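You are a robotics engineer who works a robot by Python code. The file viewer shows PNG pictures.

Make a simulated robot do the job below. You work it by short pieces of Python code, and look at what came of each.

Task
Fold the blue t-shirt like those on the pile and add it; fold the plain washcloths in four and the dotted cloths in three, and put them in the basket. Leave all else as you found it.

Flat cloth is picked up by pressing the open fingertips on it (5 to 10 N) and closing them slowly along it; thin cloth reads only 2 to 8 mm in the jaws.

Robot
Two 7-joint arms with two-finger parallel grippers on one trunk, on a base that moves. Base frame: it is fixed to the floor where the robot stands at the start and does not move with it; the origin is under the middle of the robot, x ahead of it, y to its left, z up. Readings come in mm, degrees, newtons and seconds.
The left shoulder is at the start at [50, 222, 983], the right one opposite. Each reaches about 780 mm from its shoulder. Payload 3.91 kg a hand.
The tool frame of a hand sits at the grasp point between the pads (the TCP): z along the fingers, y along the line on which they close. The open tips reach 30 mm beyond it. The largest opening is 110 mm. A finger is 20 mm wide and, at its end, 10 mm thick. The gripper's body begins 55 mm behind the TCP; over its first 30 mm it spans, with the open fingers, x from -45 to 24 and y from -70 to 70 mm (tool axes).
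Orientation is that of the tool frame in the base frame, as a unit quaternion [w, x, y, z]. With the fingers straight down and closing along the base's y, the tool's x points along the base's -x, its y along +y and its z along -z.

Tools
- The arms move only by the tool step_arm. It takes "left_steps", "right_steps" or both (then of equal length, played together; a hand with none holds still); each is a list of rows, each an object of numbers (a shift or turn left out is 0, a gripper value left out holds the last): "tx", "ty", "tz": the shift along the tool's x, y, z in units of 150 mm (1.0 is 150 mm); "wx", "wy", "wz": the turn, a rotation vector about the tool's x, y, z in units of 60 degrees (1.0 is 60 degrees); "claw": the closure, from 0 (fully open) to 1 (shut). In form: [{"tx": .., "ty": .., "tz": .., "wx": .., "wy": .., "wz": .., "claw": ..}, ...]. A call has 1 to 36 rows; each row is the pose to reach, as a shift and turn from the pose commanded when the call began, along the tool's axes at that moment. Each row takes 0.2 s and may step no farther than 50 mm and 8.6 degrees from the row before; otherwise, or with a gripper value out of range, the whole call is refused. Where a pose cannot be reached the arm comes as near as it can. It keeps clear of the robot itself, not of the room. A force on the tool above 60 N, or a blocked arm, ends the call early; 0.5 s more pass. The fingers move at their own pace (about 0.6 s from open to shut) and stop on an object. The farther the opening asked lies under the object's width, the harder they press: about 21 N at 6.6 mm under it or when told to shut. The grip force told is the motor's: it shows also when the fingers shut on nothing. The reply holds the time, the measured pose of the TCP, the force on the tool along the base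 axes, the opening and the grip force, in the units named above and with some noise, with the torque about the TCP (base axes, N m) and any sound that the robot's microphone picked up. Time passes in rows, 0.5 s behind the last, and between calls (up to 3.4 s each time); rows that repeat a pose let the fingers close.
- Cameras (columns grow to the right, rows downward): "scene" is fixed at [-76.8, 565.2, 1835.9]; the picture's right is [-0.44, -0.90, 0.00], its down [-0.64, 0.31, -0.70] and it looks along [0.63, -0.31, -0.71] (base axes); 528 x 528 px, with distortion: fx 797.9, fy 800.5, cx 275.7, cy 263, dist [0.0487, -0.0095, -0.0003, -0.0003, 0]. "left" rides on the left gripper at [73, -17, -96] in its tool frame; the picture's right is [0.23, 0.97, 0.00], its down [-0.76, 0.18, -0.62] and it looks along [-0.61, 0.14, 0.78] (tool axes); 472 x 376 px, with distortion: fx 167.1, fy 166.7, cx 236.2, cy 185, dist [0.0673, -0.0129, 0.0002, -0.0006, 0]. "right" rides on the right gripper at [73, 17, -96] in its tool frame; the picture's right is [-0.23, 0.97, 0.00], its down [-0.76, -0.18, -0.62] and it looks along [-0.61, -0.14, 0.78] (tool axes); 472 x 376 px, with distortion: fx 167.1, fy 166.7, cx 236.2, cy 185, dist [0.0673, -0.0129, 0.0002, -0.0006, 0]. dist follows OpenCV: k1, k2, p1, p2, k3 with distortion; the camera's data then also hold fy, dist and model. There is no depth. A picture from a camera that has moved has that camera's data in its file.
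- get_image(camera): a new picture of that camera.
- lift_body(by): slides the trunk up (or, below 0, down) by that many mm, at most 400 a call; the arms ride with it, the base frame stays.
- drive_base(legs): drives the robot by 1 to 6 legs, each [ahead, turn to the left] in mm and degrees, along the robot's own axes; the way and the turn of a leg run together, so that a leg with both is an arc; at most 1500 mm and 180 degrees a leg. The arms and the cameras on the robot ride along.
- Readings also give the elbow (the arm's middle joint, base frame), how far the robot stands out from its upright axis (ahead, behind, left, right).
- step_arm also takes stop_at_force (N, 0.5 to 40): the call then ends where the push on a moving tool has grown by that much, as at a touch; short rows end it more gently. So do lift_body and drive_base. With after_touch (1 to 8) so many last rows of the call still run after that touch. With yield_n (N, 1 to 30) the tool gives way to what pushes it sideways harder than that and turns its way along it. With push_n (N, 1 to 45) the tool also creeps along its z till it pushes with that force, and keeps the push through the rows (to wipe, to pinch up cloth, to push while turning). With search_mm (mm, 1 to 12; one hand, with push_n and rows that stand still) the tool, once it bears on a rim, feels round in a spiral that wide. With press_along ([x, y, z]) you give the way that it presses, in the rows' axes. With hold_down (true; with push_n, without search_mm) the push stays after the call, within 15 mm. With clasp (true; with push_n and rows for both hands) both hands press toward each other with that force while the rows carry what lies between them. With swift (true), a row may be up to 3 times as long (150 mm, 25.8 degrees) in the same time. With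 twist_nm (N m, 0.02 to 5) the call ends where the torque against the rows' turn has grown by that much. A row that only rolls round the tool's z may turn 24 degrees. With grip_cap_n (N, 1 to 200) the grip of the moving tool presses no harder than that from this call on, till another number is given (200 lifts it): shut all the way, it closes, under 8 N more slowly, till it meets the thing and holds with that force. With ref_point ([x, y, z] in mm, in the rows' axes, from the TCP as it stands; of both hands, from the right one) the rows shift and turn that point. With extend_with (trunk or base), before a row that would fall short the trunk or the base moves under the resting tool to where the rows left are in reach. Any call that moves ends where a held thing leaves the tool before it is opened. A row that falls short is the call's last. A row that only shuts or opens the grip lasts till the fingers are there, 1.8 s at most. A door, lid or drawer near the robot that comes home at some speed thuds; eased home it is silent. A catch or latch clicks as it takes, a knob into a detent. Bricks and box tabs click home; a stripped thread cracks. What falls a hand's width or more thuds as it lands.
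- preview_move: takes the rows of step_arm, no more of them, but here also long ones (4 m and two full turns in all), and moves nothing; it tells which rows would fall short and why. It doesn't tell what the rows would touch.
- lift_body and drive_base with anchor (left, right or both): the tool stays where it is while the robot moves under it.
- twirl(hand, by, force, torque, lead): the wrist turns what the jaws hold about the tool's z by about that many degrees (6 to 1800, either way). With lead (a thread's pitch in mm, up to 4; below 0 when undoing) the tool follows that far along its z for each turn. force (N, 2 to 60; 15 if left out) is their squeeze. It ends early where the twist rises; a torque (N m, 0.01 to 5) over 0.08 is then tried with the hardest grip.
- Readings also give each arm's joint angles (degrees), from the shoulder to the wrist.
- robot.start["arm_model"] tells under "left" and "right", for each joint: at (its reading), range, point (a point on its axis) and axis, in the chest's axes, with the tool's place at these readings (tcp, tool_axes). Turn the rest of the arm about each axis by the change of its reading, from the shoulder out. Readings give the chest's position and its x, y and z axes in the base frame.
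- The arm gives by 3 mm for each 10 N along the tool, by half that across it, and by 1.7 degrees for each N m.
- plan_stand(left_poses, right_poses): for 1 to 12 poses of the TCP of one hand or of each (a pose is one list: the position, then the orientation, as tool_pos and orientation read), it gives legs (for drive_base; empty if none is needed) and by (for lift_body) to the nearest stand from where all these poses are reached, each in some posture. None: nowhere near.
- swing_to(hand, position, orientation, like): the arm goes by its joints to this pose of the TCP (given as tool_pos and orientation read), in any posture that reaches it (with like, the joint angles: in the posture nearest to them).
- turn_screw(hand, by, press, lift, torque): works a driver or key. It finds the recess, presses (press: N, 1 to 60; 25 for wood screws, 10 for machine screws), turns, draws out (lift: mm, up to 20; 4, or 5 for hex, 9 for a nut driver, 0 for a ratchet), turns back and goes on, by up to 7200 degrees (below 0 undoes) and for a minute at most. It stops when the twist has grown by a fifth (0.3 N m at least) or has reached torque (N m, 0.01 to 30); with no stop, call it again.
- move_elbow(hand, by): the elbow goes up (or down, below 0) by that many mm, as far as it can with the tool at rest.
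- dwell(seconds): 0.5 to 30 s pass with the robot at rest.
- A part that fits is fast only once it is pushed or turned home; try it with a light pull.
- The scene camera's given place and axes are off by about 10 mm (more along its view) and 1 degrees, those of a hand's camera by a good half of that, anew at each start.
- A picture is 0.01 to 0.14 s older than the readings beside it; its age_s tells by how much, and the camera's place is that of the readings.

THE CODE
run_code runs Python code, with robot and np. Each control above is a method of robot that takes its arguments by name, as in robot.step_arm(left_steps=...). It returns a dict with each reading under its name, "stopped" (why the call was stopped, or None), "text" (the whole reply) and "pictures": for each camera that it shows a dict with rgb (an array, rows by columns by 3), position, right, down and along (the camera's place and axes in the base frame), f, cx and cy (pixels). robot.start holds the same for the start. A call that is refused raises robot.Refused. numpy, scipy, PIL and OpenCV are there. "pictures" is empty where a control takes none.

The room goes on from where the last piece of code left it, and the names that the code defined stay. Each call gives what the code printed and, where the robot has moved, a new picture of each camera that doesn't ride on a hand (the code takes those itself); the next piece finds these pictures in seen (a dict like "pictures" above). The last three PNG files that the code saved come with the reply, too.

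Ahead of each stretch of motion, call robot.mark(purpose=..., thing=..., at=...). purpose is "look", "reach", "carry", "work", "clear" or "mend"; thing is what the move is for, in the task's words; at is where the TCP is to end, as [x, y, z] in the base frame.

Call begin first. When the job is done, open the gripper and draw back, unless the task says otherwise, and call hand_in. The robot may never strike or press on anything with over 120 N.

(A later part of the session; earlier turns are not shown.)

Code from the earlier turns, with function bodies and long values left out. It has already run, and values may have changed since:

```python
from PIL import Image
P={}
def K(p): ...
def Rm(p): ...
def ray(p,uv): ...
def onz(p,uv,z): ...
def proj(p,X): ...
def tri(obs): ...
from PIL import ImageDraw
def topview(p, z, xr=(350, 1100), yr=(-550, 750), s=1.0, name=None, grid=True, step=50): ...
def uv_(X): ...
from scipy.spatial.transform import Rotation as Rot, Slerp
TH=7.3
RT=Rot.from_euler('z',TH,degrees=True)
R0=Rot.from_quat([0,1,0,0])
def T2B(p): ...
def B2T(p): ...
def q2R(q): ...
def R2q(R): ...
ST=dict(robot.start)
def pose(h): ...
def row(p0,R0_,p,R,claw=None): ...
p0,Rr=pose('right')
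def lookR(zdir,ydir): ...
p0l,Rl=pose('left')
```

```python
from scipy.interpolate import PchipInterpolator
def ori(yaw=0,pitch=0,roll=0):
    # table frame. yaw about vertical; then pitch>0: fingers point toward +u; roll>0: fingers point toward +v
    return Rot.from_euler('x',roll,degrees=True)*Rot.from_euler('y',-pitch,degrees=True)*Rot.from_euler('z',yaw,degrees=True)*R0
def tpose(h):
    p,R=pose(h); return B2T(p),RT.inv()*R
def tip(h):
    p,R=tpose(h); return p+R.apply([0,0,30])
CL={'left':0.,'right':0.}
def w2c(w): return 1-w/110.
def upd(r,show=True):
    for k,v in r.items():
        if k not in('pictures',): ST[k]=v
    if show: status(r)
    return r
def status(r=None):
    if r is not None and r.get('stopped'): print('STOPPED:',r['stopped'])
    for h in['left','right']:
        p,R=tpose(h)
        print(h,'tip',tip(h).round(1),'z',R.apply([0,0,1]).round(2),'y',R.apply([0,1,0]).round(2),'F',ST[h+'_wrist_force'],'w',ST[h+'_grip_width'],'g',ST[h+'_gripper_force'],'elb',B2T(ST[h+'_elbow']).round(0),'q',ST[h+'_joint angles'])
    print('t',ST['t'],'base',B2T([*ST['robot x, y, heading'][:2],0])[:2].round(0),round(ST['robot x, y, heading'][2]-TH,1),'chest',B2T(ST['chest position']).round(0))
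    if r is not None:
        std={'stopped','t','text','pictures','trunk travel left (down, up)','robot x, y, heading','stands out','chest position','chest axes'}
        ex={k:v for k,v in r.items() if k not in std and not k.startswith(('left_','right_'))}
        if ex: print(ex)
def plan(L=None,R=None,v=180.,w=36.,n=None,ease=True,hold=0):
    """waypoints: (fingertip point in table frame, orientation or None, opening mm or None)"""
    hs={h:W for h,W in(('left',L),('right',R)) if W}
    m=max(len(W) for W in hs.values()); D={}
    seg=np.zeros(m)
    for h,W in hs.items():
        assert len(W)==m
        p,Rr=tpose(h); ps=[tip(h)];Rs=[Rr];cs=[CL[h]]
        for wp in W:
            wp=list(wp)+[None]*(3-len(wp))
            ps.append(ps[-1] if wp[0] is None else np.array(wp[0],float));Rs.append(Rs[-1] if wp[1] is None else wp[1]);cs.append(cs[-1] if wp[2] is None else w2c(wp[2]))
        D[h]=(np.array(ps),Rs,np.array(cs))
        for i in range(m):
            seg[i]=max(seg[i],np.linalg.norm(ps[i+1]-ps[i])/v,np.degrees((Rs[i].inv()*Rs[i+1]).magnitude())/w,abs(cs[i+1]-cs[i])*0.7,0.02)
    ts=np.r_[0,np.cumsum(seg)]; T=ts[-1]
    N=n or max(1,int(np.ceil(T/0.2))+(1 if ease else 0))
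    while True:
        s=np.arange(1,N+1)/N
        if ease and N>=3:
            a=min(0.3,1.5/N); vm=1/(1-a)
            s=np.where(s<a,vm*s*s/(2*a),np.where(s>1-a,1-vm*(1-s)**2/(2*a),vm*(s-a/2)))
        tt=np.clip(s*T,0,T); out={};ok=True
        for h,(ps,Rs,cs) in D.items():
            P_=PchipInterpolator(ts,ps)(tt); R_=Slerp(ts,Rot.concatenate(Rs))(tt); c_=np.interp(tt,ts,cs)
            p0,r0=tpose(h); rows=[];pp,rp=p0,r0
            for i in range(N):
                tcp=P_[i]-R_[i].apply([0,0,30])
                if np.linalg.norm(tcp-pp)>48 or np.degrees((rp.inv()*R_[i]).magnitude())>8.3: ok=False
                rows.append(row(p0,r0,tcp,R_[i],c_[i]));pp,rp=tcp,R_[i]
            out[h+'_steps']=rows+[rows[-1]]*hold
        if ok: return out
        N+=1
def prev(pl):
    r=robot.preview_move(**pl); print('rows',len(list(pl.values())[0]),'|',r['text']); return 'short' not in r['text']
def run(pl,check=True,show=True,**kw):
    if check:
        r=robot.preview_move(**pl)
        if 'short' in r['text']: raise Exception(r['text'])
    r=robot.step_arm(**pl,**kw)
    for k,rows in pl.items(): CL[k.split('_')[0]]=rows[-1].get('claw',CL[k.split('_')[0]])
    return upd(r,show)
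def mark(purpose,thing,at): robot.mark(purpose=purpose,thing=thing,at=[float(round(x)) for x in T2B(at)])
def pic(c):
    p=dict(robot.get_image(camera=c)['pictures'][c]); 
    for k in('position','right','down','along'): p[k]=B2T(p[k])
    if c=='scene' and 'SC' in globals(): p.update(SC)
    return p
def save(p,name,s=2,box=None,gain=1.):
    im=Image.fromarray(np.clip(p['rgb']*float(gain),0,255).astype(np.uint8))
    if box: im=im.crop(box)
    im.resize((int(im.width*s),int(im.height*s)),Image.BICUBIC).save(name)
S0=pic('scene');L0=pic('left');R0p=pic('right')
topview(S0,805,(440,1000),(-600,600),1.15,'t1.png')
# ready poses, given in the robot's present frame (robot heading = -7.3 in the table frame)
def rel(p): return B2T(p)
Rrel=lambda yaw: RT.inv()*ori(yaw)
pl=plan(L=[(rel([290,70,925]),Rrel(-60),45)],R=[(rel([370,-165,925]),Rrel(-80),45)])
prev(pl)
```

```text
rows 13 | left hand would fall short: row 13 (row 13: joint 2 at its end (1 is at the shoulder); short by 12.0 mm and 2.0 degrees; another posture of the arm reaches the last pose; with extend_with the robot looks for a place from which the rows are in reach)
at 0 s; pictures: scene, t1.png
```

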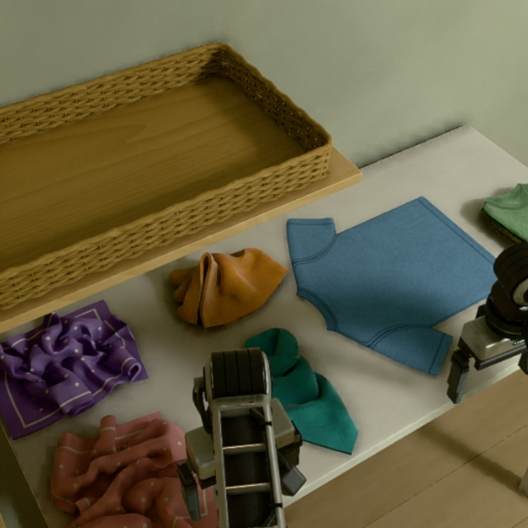

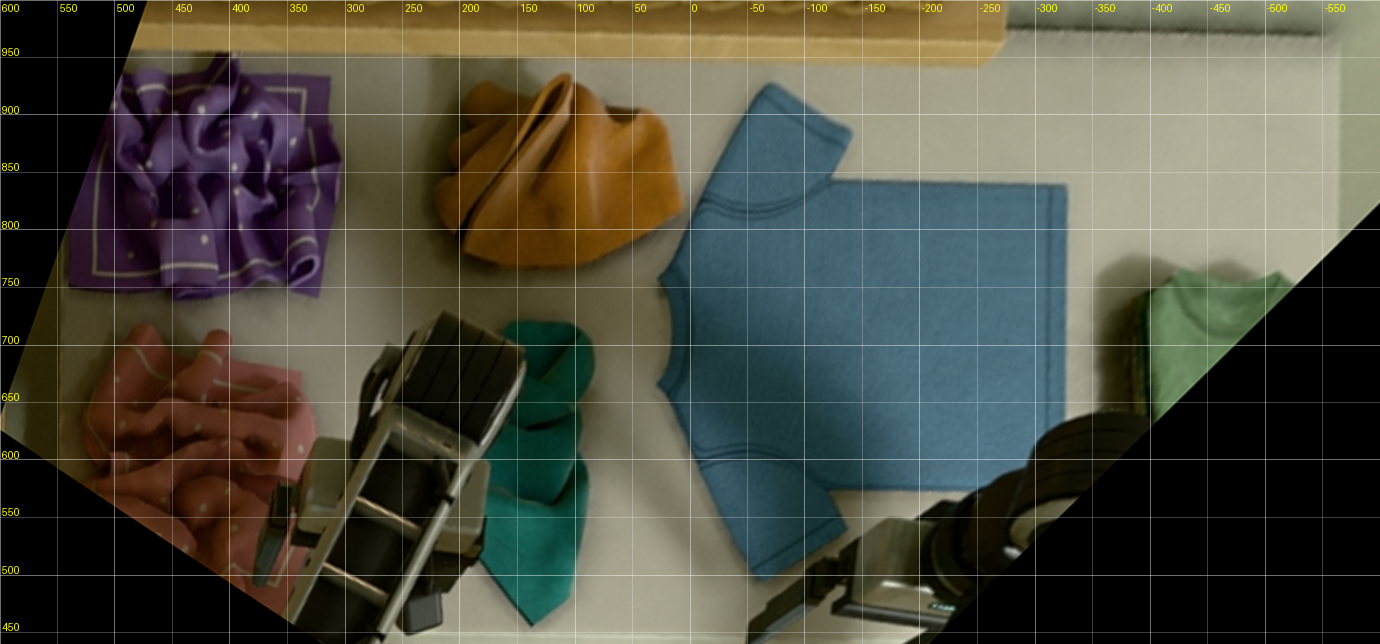

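```python
from scipy.optimize import least_squares
AM=robot.start['arm_model']
def fk(h,q):
    m=AM[h]; Rt=np.eye(3); t=np.zeros(3); pts=[]
    for i in range(7):
        a=np.array(m['axis'][i]);a=a/np.linalg.norm(a);p=np.array(m['point'][i])
        pts.append(Rt@p+t)
        Ri=Rot.from_rotvec(a*np.radians(q[i]-m['at'][i])).as_matrix()
        t=t+Rt@(p-Ri@p); Rt=Rt@Ri
    return Rt@np.array(m['tcp'])+t,Rot.from_matrix(Rt@np.array(m['tool_axes']).T),np.array(pts)
def ik(h,p,R,q0,ez=None):
    rg=np.array(AM[h]['range'])
    def f(q):
        pp,RR,pts=fk(h,q); e=list(pp-p)+list(np.degrees((RR*R.inv()).as_rotvec())*3)
        e+=[0.3*(pts[3][2]-ez)] if ez is not None else list(0.01*(q-np.array(q0)))
        return e
    s=least_squares(f,np.clip(q0,rg[:,0]+1,rg[:,1]-1),bounds=(rg[:,0],rg[:,1]))
    pp,RR,pts=fk(h,s.x); return s.x.round(0),round(np.linalg.norm(pp-p),1),pts[3].round(0)
for ez in [-60,0,50,100,150]:
    print(ez,ik('left',np.array([290,70,-28.]),ori(-60),[60,50,-60,110,60,-90,0],ez), ik('left',np.array([290,70,-28.]),ori(-60),[60,50,60,110,60,-90,0],ez))
    print('   R',ik('right',np.array([370,-165,-28.]),ori(-80),[110,14,-86,90,-70,98,-100],ez))
```

```text
-60 (array([  90.,   24.,  -56.,  122.,  110., -115.,   43.]), np.float64(6.3), array([328., 329.,  13.])) (array([  90.,   24.,  -56.,  122.,  110., -115.,   43.]), np.float64(6.3), array([328., 329.,  13.]))
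   R (array([ 91.,  43., -59., 113., -76., 115., -26.]), np.float64(6.4), array([ 280., -412.,   14.]))
0 (array([  93.,   24.,  -58.,  121.,  111., -115.,   43.]), np.float64(2.3), array([328., 327.,  26.])) (array([  93.,   24.,  -58.,  121.,  111., -115.,   43.]), np.float64(2.3), array([328., 327.,  26.]))
   R (array([ 95.,  42., -63., 112., -74., 115., -26.]), np.float64(2.4), array([ 280., -410.,   28.]))
50 (array([  99.,   26.,  -64.,  120.,  113., -111.,   41.]), np.float64(0.0), array([322., 334.,  50.])) (array([  99.,   26.,  -64.,  120.,  113., -111.,   41.]), np.float64(0.0), array([322., 334.,  50.]))
   R (array([101.,  43., -71., 111., -72., 112., -27.]), np.float64(0.0), array([ 274., -413.,   50.]))
100 (array([ 111.,   30.,  -76.,  120.,  118., -101.,   35.]), np.float64(0.0), array([299., 352., 100.])) (array([ 111.,   30.,  -76.,  120.,  118., -101.,   35.]), np.float64(0.0), array([299., 352., 100.]))
   R (array([117.,  45., -90., 111., -65., 101., -32.]), np.float64(0.0), array([ 250., -420.,  100.]))
150 (array([124.,  31., -90., 120., 124., -90.,  29.]), np.float64(0.0), array([269., 358., 150.])) (array([124.,  31., -90., 120., 124., -90.,  29.]), np.float64(0.0), array([269., 358., 150.]))
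   R (array([ 133.,   43., -109.,  111.,  -58.,   90.,  -37.]), np.float64(0.0), array([ 223., -413.,  150.]))
at 0 s; pictures: none, as the robot has not moved
```

```python
ims=[]
for p in (L0,R0p):
    im=Image.fromarray(p['rgb']).resize((944,752));d=ImageDraw.Draw(im)
    for dz,col in((120,'red'),(200,'cyan')):
        q=dict(p);q['position']=p['position']+[0,0,dz]
        for u,v in proj(q,[[655,v,1135] for v in range(0,620,20)]+[[u,0,1135] for u in range(655,975,20)]): d.ellipse([2*u-3,2*v-3,2*u+3,2*v+3],fill=col)
    ims.append(np.array(im))
Image.fromarray(np.hstack(ims)).save('a.png')
```

```text
at 0 s; pictures: a.png
```

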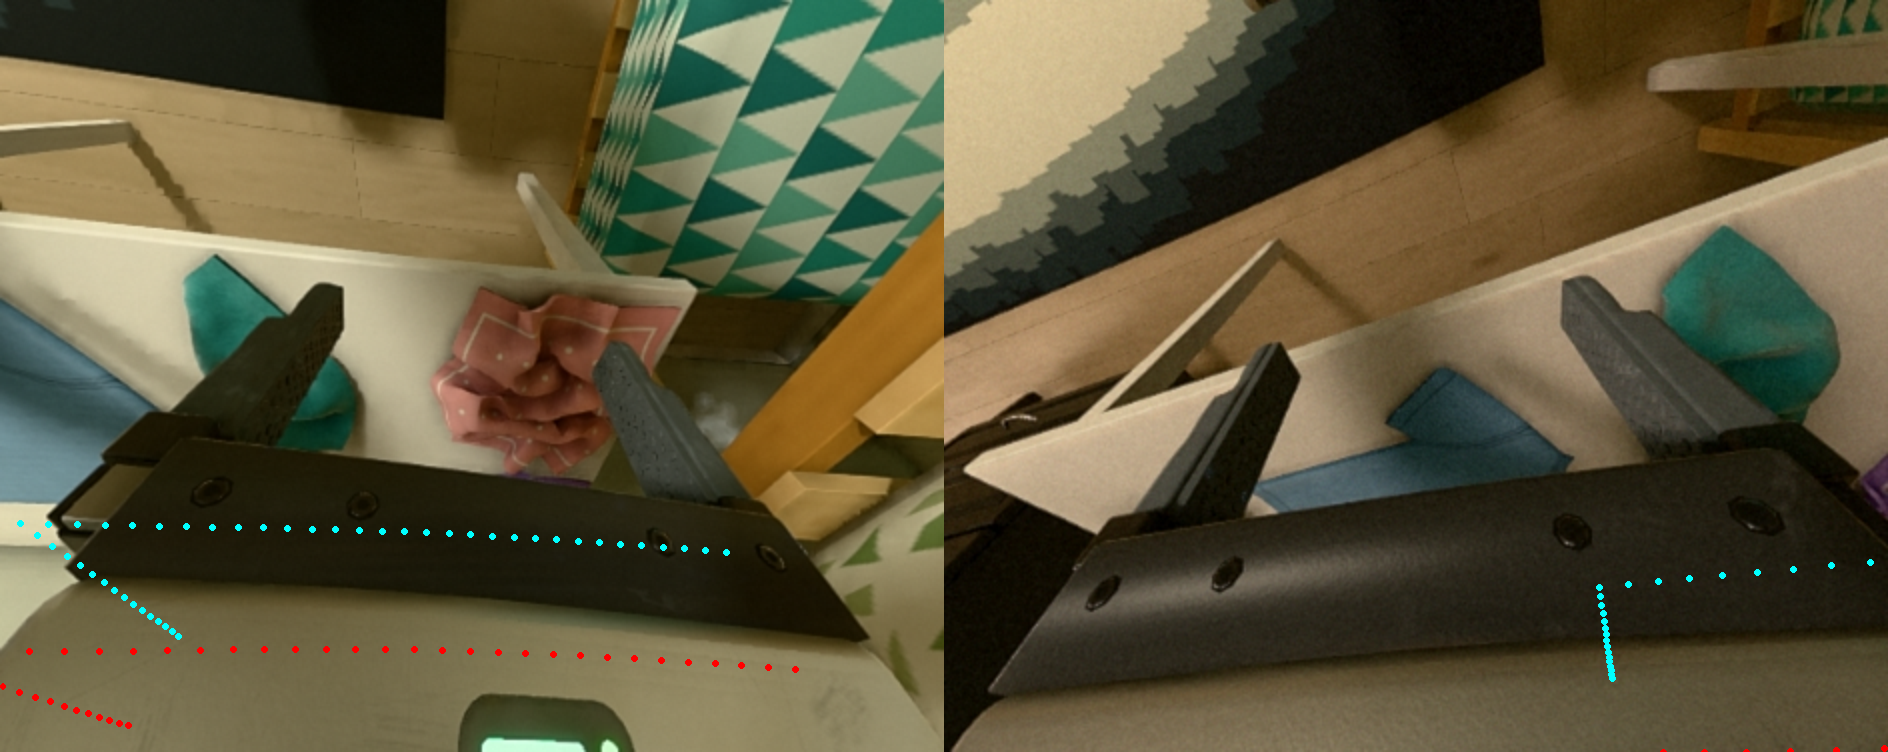

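```python
mark('reach','blue t-shirt',[520,-100,960])
upd(robot.lift_body(by=150))
L1=pic('left');R1=pic('right');save(L1,'a.png',2);save(R1,'b.png',2);save(L1,'c.png',8,(0,220,100,340))
```

```text
left tip [ 418.6  337.6 1107.4] z [ 0.  0. -1.] y [0.13 0.99 0.  ] F [-0.3, 1.4, -0.3] w 110.0 g 0.1 elb [ 153.  449. 1301.] q [-8.9, 124.1, 20.4, 98.9, 124.7, -93.0, 18.8]
right tip [ 400.5  -53.9 1061.7] z [ 0. -0. -1.] y [ 0.13  0.99 -0.  ] F [0.9, 0.1, -0.9] w 110.0 g 0.0 elb [ 287. -315. 1236.] q [110.2, 14.3, -86.8, 90.1, -70.4, 97.9, -102.2]
t 2.4 base [-3. -3.] -7.4 chest [   0.   -0. 1133.]
at 2 s; pictures: scene, a.png, b.png, c.png
```

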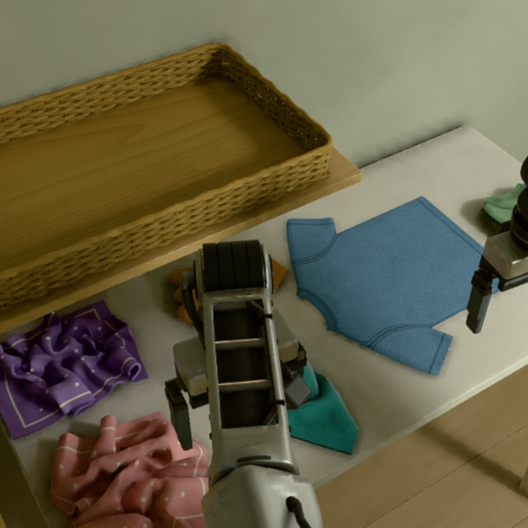

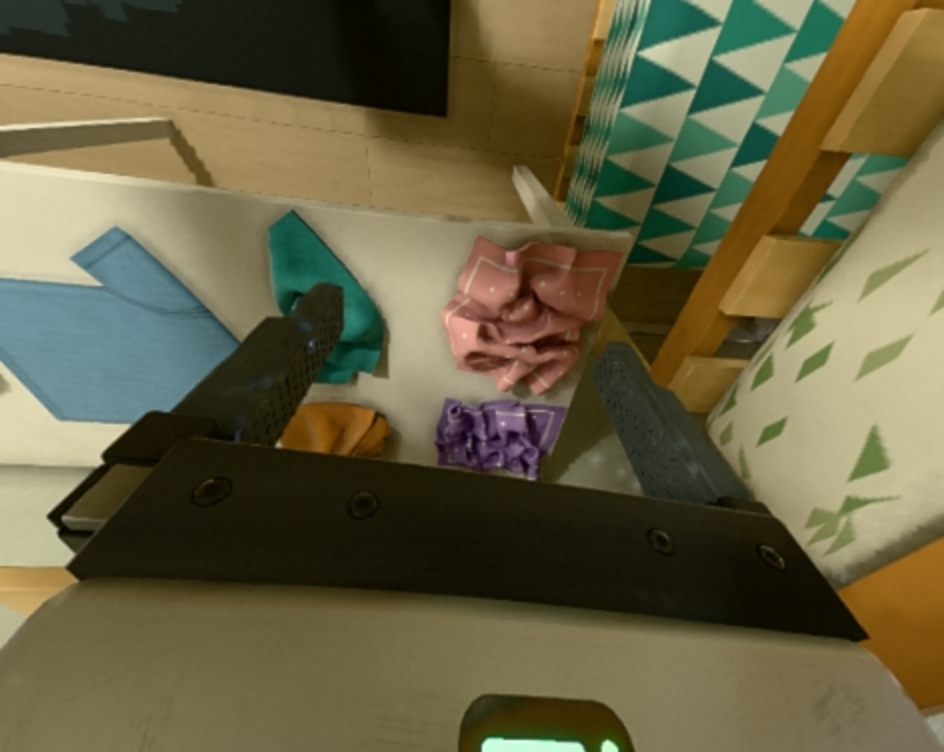

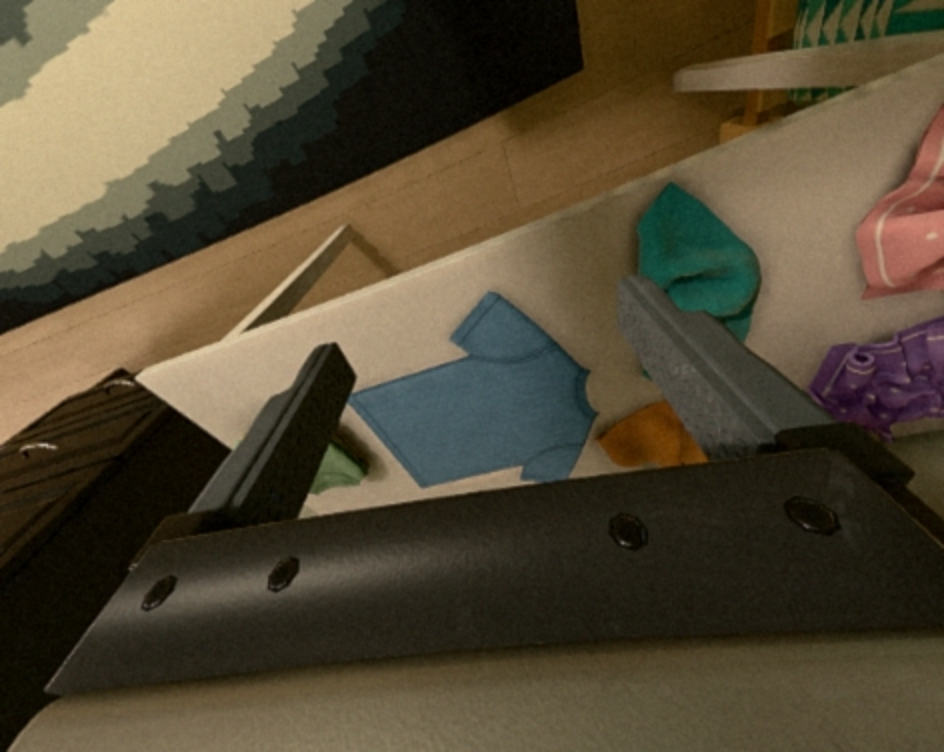

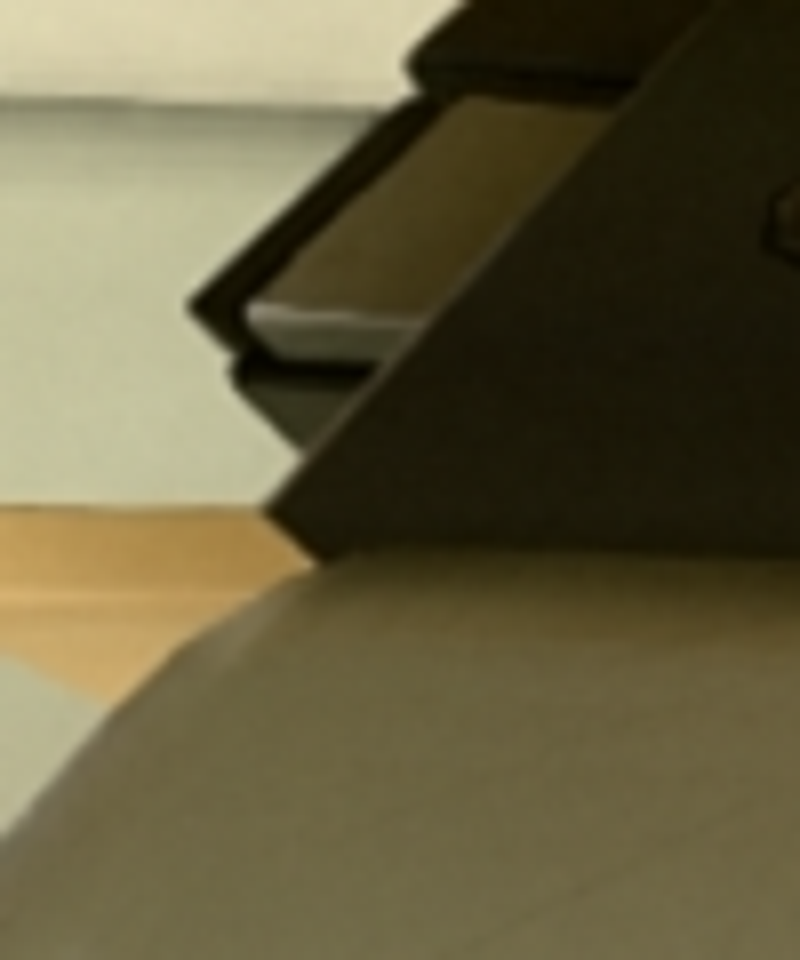

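```python
h2=lambda u,v:(u/2-.25,v/2-.25)
OBS=[]
def add(cam,p,d):
    for k,uv in d.items(): OBS.append((cam,p,k,h2(*uv)))
add('scene',S0,dict(ns=(876,751),nc=(906,672),na=(866,654),nn=(654,659),fn=(593,589),fs=(574,437),fc=(666,435),fa=(672,468),fh=(843,392),teal=(703,907),org=(575,540),p1=(296,757),p2=(26,878)))
add('right',R1,dict(ns=(492,291),nc=(450,337),na=(468,356),nn=(589,372),fn=(598,413),fh=(421,487),nh=(348,398),fa=(523,466),teal=(671,182),org=(597,439)))
add('left',L1,dict(ns=(116,226),nc=(71,257),na=(104,286),fh=(58,420),teal=(292,209),k1=(478,236),p1=(446,398),p2=(566,407)))
add('left',L0,dict(teal=(217,255),k1=(480,288)))
add('right',R0p,dict(ns=(499,367),nc=(443,422),na=(468,440),nn=(629,457),teal=(781,227)))
def corr(p,d):
    M=Rm(p); Rn=(Rot.from_rotvec(np.radians(d[3:])).as_matrix()@M)
    q=dict(p);q['position']=np.array(p['position'])+M.T@np.array(d[:3]);q['right'],q['down'],q['along']=Rn; return q
def bundle(zfix=None):
    names=sorted({o[2] for o in OBS}); x0=[0]*18+[805]
    for n in names:
        o=[o for o in OBS if o[2]==n][0]; x0+=list(onz(o[1],o[3],805)[:2])
    ci={'scene':0,'left':6,'right':12}
    def f(x):
        e=[]
        for cam,p,k,uv in OBS:
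            i=19+2*names.index(k); e+=list((proj(corr(p,x[ci[cam]:ci[cam]+6]),[x[i],x[i+1],x[18]])[0]-uv)/0.7)
        e+=list(x[:6]/np.array([7,7,12,.6,.6,.6]))+list(x[6:18]/np.array([3.5,3.5,6,.35,.35,.35]*2))
        if zfix: e.append((x[18]-zfix)/0.5)
        return e
    s=least_squares(f,np.array(x0,float),loss='soft_l1'); x=s.x
    print('z',x[18].round(1),'rms',np.sqrt(np.mean(np.square(s.fun))).round(2)); C={c:x[i:i+6] for c,i in ci.items()}
    print({c:v.round(2) for c,v in C.items()})
    pts={n:x[19+2*i:21+2*i].round(1) for i,n in enumerate(names)}; print(pts); return C,pts,x[18]
CAL,PT,ZT=bundle()
Sx=corr(S0,CAL['scene']);Lx=corr(L1,CAL['left'])
for z in [1110,1130,1150,1170]:
    print(z,'scene top edge',onz(Sx,(361.5,172),z).round(0),onz(Sx,(100,282),z).round(0),'left top',onz(Lx,(10,295),z).round(0),'left bottom',onz(Lx,(10,283.5),z-18).round(0),'side',onz(Lx,(6,304.5),z).round(0))
print('back edge',onz(Sx,(362,168),ZT).round(0),onz(Sx,(465,126),ZT).round(0),'front',onz(Sx,(300,497),ZT).round(0),onz(Sx,(500,378),ZT).round(0))
```

```text
z 807.0 rms 0.63
{'scene': array([-1.58,  2.7 ,  2.25, -0.48,  0.2 ,  0.77]), 'left': array([-0.58,  0.13, -5.99, -0.04, -0.09, -0.28]), 'right': array([ 0.42,  0.14,  3.02, -0.03, -0.26, -0.36])}
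{'fa': array([ 860.7, -123.9]), 'fc': array([ 901.2, -145.6]), 'fh': array([ 859. , -332.1]), 'fn': array([770.8,  25.1]), 'fs': array([945.9, -69. ]), 'k1': array([469.5, 349. ]), 'na': array([ 588.3, -128. ]), 'nc': array([ 553.5, -142. ]), 'nh': array([ 597.9, -329.6]), 'nn': array([677.7,  25.5]), 'ns': array([506.8, -68.5]), 'org': array([829.6,   6.7]), 'p1': array([746.8, 323.9]), 'p2': array([753.5, 539.9]), 'teal': array([464.1, 132.3])}
1110 scene top edge [ 691.  -25. 1110.] [ 690.  382. 1110.] left top [ 720.  -23. 1110.] left bottom [ 720.  -40. 1092.] side [ 767.  -58. 1110.]
1130 scene top edge [ 672.   -9. 1130.] [ 670.  387. 1130.] left top [ 660.   32. 1130.] left bottom [ 668.   11. 1112.] side [ 700.    3. 1130.]
1150 scene top edge [ 653.    8. 1150.] [ 651.  393. 1150.] left top [ 601.   88. 1150.] left bottom [ 615.   62. 1132.] side [ 632.   64. 1150.]
1170 scene top edge [ 633.   24. 1170.] [ 632.  398. 1170.] left top [ 541.  143. 1170.] left bottom [ 563.  113. 1152.] side [ 565.  125. 1170.]
back edge [ 993. -285.  807.] [ 990. -563.  807.] front [448. 234. 807.] [ 449. -148.  807.]
at 2 s; pictures: none, as the robot has not moved
```

```python
_pic=pic
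def pic(c): return corr(_pic(c),CAL[c])
S0c=corr(S0,CAL['scene'])
for ez in [-200,-150,-100,-50]:
    print(ez,ik('left',np.array([290,70,-173.]),ori(-60),[60,50,-60,110,60,-90,0],ez))
    print('   R',ik('right',np.array([370,-175,-173.]),ori(-80),[110,14,-86,90,-70,98,-100],ez))
pl=plan(R=[(rel([370,-175,930]),Rrel(-80),45)],w=40)
mark('reach','blue t-shirt',rel([370,-175,960]))
run(pl)
```

```text
-200 (array([  61.,   26.,  -60.,  131.,   80., -115.,   36.]), np.float64(6.3), array([ 296.,  337., -124.]))
   R (array([  54.,   42.,  -45.,  122., -104.,  115.,  -34.]), np.float64(6.5), array([ 245., -412., -123.]))
-150 (array([  64.,   26.,  -62.,  130.,   81., -115.,   37.]), np.float64(3.1), array([ 302.,  335., -113.]))
   R (array([  58.,   43.,  -49.,  122., -102.,  115.,  -32.]), np.float64(3.2), array([ 251., -412., -112.]))
-100 (array([  67.,   25.,  -65.,  130.,   83., -114.,   38.]), np.float64(0.0), array([ 308.,  333., -100.]))
   R (array([  61.,   43.,  -52.,  121., -100.,  115.,  -31.]), np.float64(0.0), array([ 256., -413., -100.]))
-50 (array([  78.,   29.,  -75.,  130.,   88., -104.,   39.]), np.float64(0.0), array([315., 350., -50.]))
   R (array([ 74.,  48., -68., 121., -94., 104., -30.]), np.float64(0.0), array([ 256., -432.,  -50.]))
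left tip [ 418.5  337.7 1108.6] z [ 0.  0. -1.] y [0.13 0.99 0.  ] F [-1.1, 1.1, 0.1] w 110.0 g 0.0 elb [ 153.  448. 1301.] q [-8.8, 124.3, 20.5, 98.7, 124.9, -93.2, 18.7]
right tip [ 344.8 -220.2  930.4] z [ 0.  0. -1.] y [1.   0.05 0.  ] F [0.6, 2.1, 0.5] w 44.0 g 0.1 elb [ 194. -465. 1179.] q [104.2, 49.8, -102.8, 120.8, -83.0, 83.8, -30.3]
t 5.4 base [-3. -3.] -7.4 chest [   0.    0. 1132.]
{"right joints allow a turn about the tool's z of": [200.0, -140.0]}
at 5 s; pictures: scene
```

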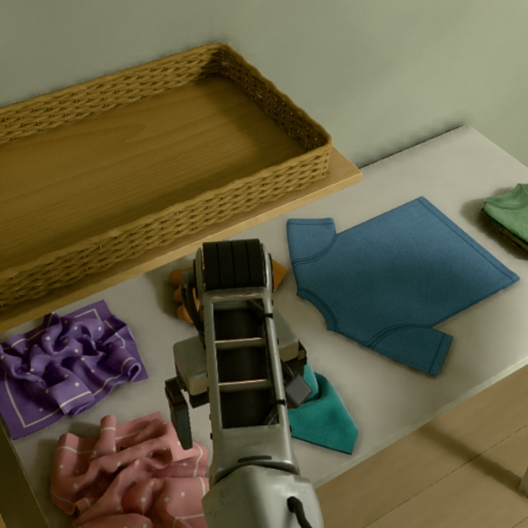

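```python
mark('reach','blue t-shirt',rel([290,70,960]))
r=robot.swing_to(hand='left',position=[290,70,965],orientation=[float(x) for x in R2q(ori(-60))],like=[72,27,-70,130,85,-108,38]); upd(r)
S1=pic('scene'); save(S1,'a.png',2); print(r['stands out'])
```

```text
left tip [296.7  32.3 934.8] z [ 0.01  0.   -1.  ] y [0.92 0.38 0.01] F [2.1, 1.8, 0.2] w 110.0 g 0.1 elb [ 356.  302. 1074.] q [76.1, 28.1, -72.0, 129.9, 87.4, -106.6, 39.3]
right tip [ 344.7 -220.3  930.6] z [ 0.  0. -1.] y [1.   0.05 0.  ] F [0.1, 1.4, 0.0] w 44.0 g 0.1 elb [ 194. -465. 1180.] q [104.2, 49.7, -102.8, 120.8, -83.0, 83.7, -30.4]
t 9.1 base [-3. -3.] -7.4 chest [  -0.   -0. 1133.]
[430.0, 290.0, 410.0, 500.0]
at 9 s; pictures: scene, a.png
```

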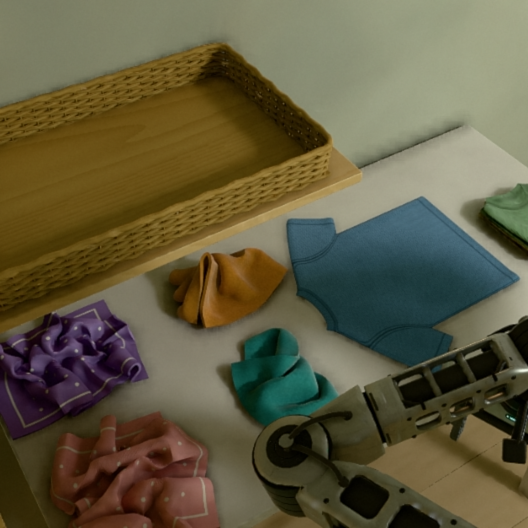

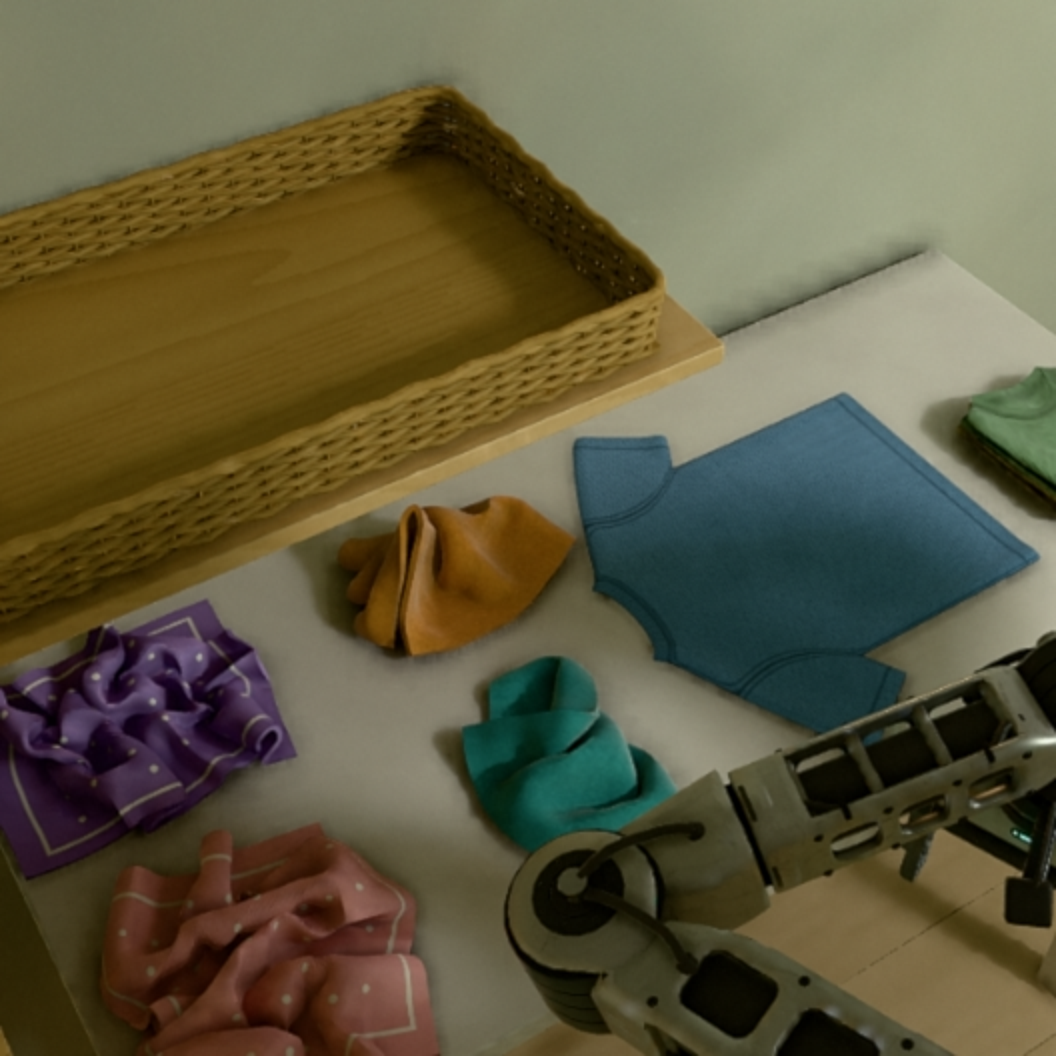

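```python
def simdrive(legs,st=None):
    x,y,hd=st if st is not None else (*B2T(ST['chest position'])[:2],np.degrees(np.arctan2(ST['chest axes'][0][1],ST['chest axes'][0][0]))-TH)
    out=[(x,y,hd)]
    for a,t in legs:
        for i in range(20):
            hm=np.radians(hd+t/40); x+=a/20*np.cos(hm);y+=a/20*np.sin(hm);hd+=t/20;out.append((x,y,hd))
    return np.array(out)
def relpts(path,p):
    h=np.radians(path[:,2]); return np.stack([path[:,0]+p[0]*np.cos(h)-p[1]*np.sin(h),path[:,1]+p[0]*np.sin(h)+p[1]*np.cos(h)],1)
def mk(x): return [[0,-42],[x[0],0],[60,49.3],[x[1],0]]
s=least_squares(lambda x:simdrive(mk(x))[-1,:2]-[240,-150],[150,80]); legs=mk(s.x); print(legs)
path=simdrive(legs); print(path[-1])
e=relpts(path,(315,345)); print('left elbow max u',e[:,0].max(),e[e[:,0].argmax()])
e=relpts(path,(252,-437)); print('right elbow min v',e[:,1].min(),e[e[:,1].argmin()])
R2=pic('right');L2=pic('left');save(R2,'a.png',2);save(L2,'b.png',2)
```

```text
[[0, -42], [np.float64(165.72175606999315), 0], [60, 49.3], [np.float64(79.07614087497078), 0]]
[ 2.40000000e+02 -1.50000000e+02 -3.55271368e-15]
left elbow max u 579.2114091989334 [579.2114092 -85.7854434]
right elbow min v -646.1624089214106 [ 154.26807904 -646.16240892]
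at 9 s; pictures: a.png, b.png
```

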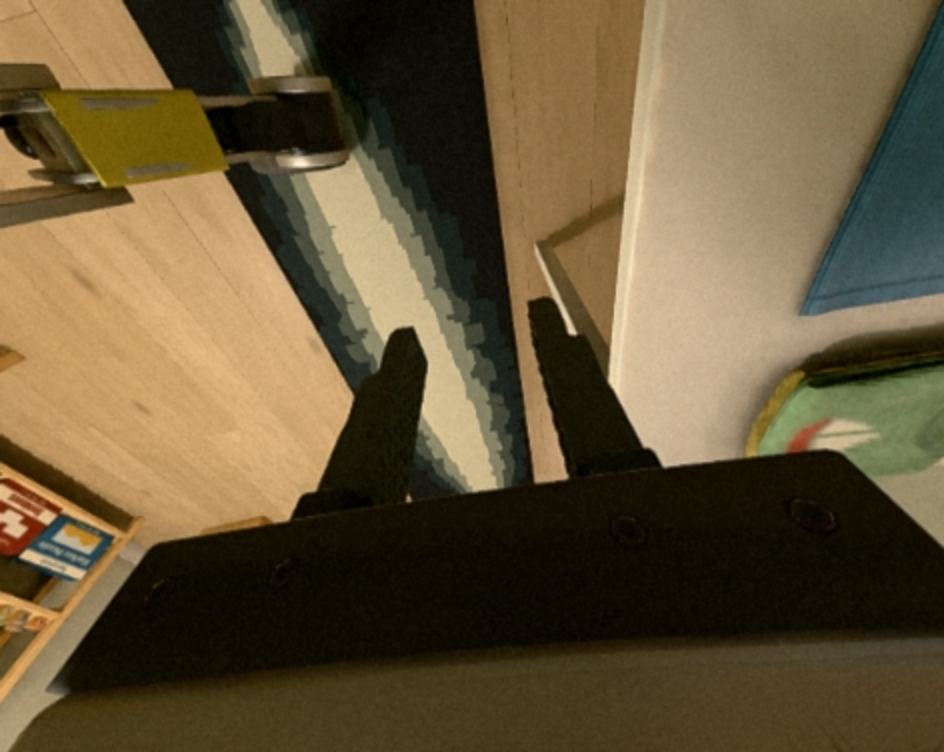

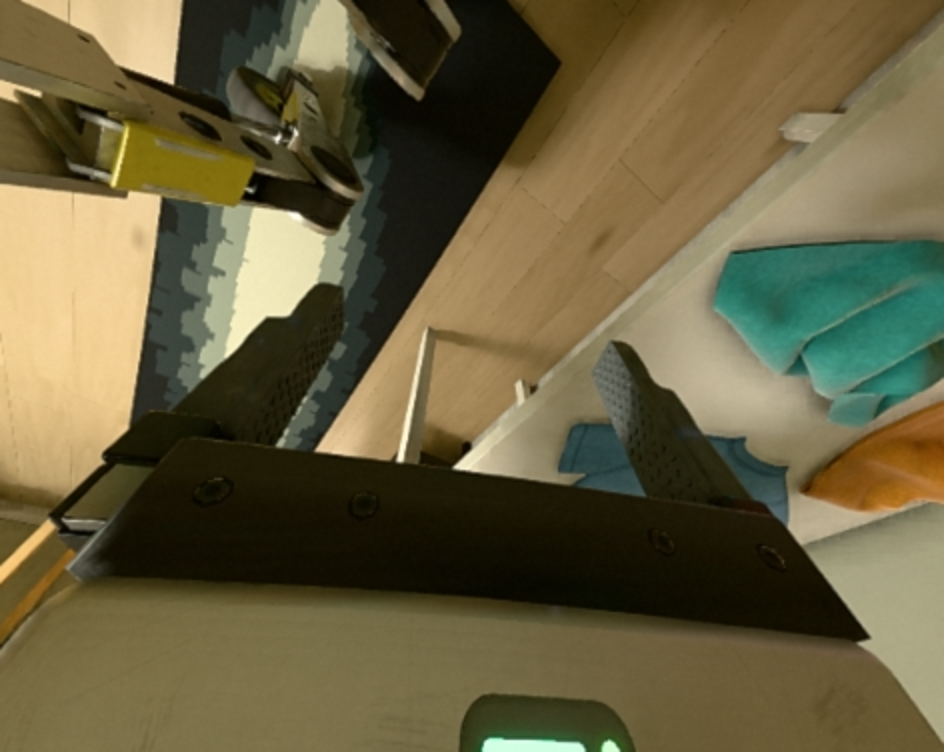

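```python
mark('reach','blue t-shirt',[530,-80,965])
r=robot.drive_base(legs=[[float(a),float(b)] for a,b in legs]); upd(r)
R3=pic('right');L3=pic('left');save(R3,'a.png',2);save(L3,'b.png',2)
topview(R3,840,(440,1000),(-620,-150),2,'t1.png')
```

```text
left tip [534.8 -83.  934.7] z [ 0. -0. -1.] y [0.87 0.5  0.  ] F [1.5, 2.8, 0.7] w 110.0 g 0.1 elb [ 560.  192. 1073.] q [76.0, 28.2, -71.8, 129.9, 87.5, -106.6, 39.3]
right tip [ 613.9 -327.6  930.6] z [-0.  0. -1.] y [0.98 0.17 0.  ] F [-0.1, 0.0, -0.6] w 44.0 g 0.1 elb [ 495. -590. 1179.] q [104.2, 49.7, -102.7, 120.9, -83.0, 83.8, -30.3]
t 15.5 base [ 244. -153.] -0.3 chest [ 245. -152. 1133.]
at 16 s; pictures: scene, a.png, b.png, t1.png
```

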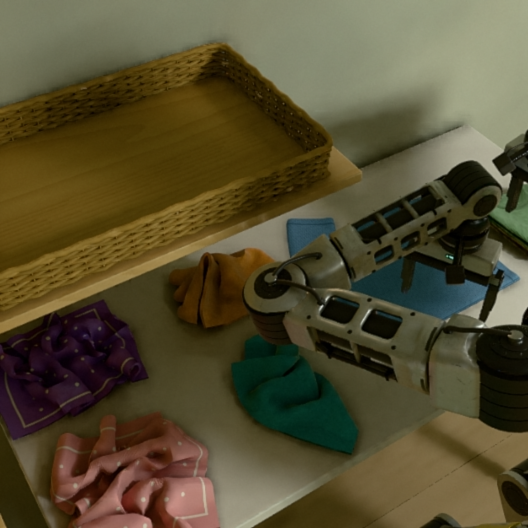

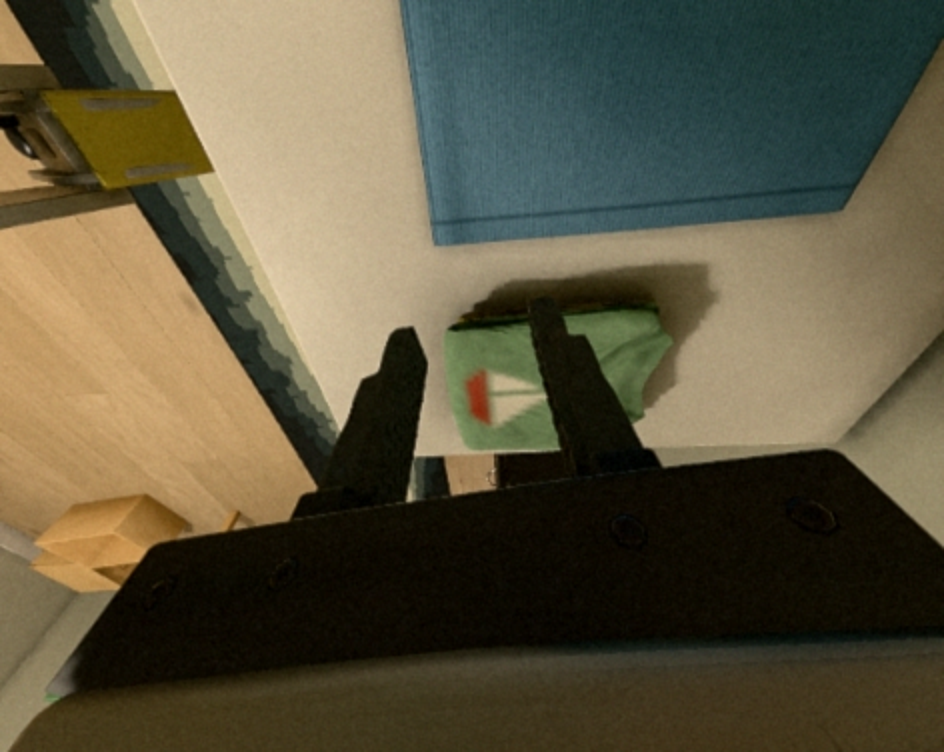

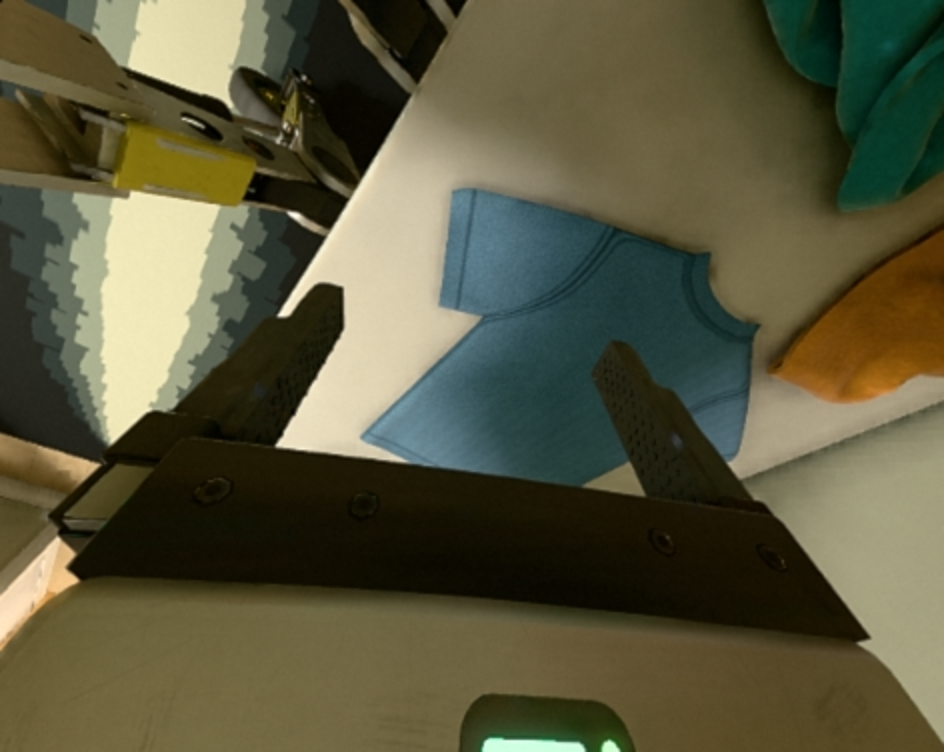

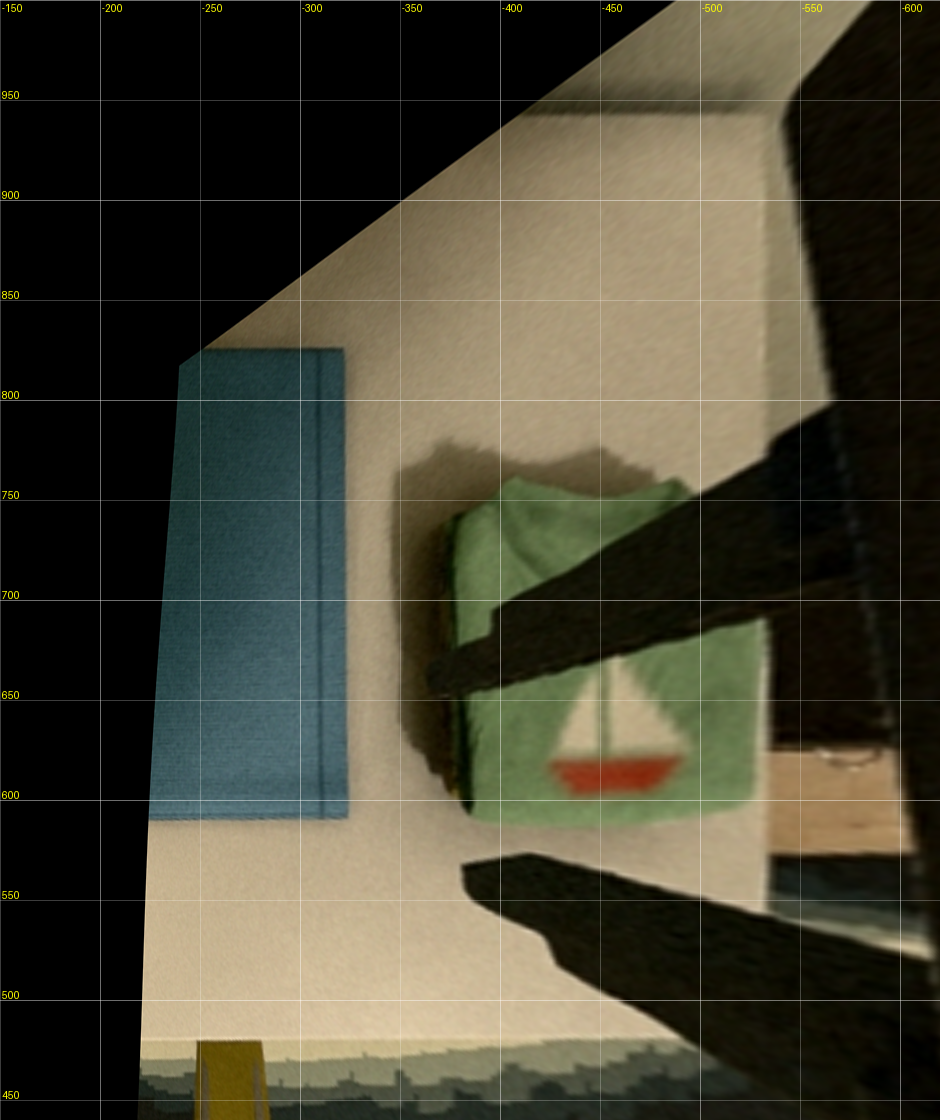

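```python
raw=lambda p,c:corr(p,-CAL[c])
L3r,R3r=raw(L3,'left'),raw(R3,'right')
add('left',L3r,dict(ns=(454,191),nc=(440,306),na=(483,317),nn=(710,253),fn=(760,324),nh=(361,437),org=(768,372)))
add('right',R3r,dict(nh=(435,246),fh=(842,210)))
add('scene',S0,dict(nh=(1040,556)))
R2r,L2r,S1r=raw(R2,'right'),raw(L2,'left'),raw(S1,'scene')
add('right',R2r,dict(nh=(799,315)))
add('left',L2r,dict(teal=(729,251),nn=(745,435),ns=(574,423),nc=(557,471),fn=(789,466)))
CAL,PT,ZT=bundle()
L3,R3,R2,L2,S1=corr(L3r,CAL['left']),corr(R3r,CAL['right']),corr(R2r,CAL['right']),corr(L2r,CAL['left']),corr(S1r,CAL['scene'])
print('pile neck L',tri([(S1,(486.4,198.3)),(R3,h2(673,340))]),'neck R',tri([(S1,(518.3,183.6)),(R3,h2(644,416))]))
print('boat',tri([(R2,h2(828,419)),(R3,h2(485,369))]))
save(R3,'a.png',6,(200,120,370,240),1.4);save(R2,'b.png',7,(350,140,472,250),1.4)
topview(L3,ZT,(440,1000),(-400,200),1.8,'t1.png')
```

```text
z 808.5 rms 0.8
{'scene': array([-0.8 ,  1.58,  4.25, -0.4 ,  0.16,  0.82]), 'left': array([-1.38,  0.39, -5.8 , -0.11,  0.07, -0.49]), 'right': array([ 1.23, -0.53,  1.9 , -0.04, -0.06, -0.37])}
{'fa': array([ 857.4, -123.6]), 'fc': array([ 897.7, -145. ]), 'fh': array([ 856.2, -330.8]), 'fn': array([767.7,  25.8]), 'fs': array([942.2, -68.6]), 'k1': array([468.9, 347.5]), 'na': array([ 585.9, -127.4]), 'nc': array([ 551.7, -142.6]), 'nh': array([ 590.1, -333.2]), 'nn': array([675. ,  25.5]), 'ns': array([505.1, -69.2]), 'org': array([828. ,   9.9]), 'p1': array([744. , 322.6]), 'p2': array([750.7, 537.8]), 'teal': array([462.3, 131.6])}
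pile neck L (array([ 765.9, -410.9,  831.3]), [np.float64(1.0), np.float64(1.0)]) neck R (array([ 773.1, -506.7,  820.6]), [np.float64(0.8), np.float64(0.8)])
boat (array([ 619. , -421.1,  844.3]), [np.float64(0.7), np.float64(0.7)])
at 16 s; pictures: a.png, b.png, t1.png
```

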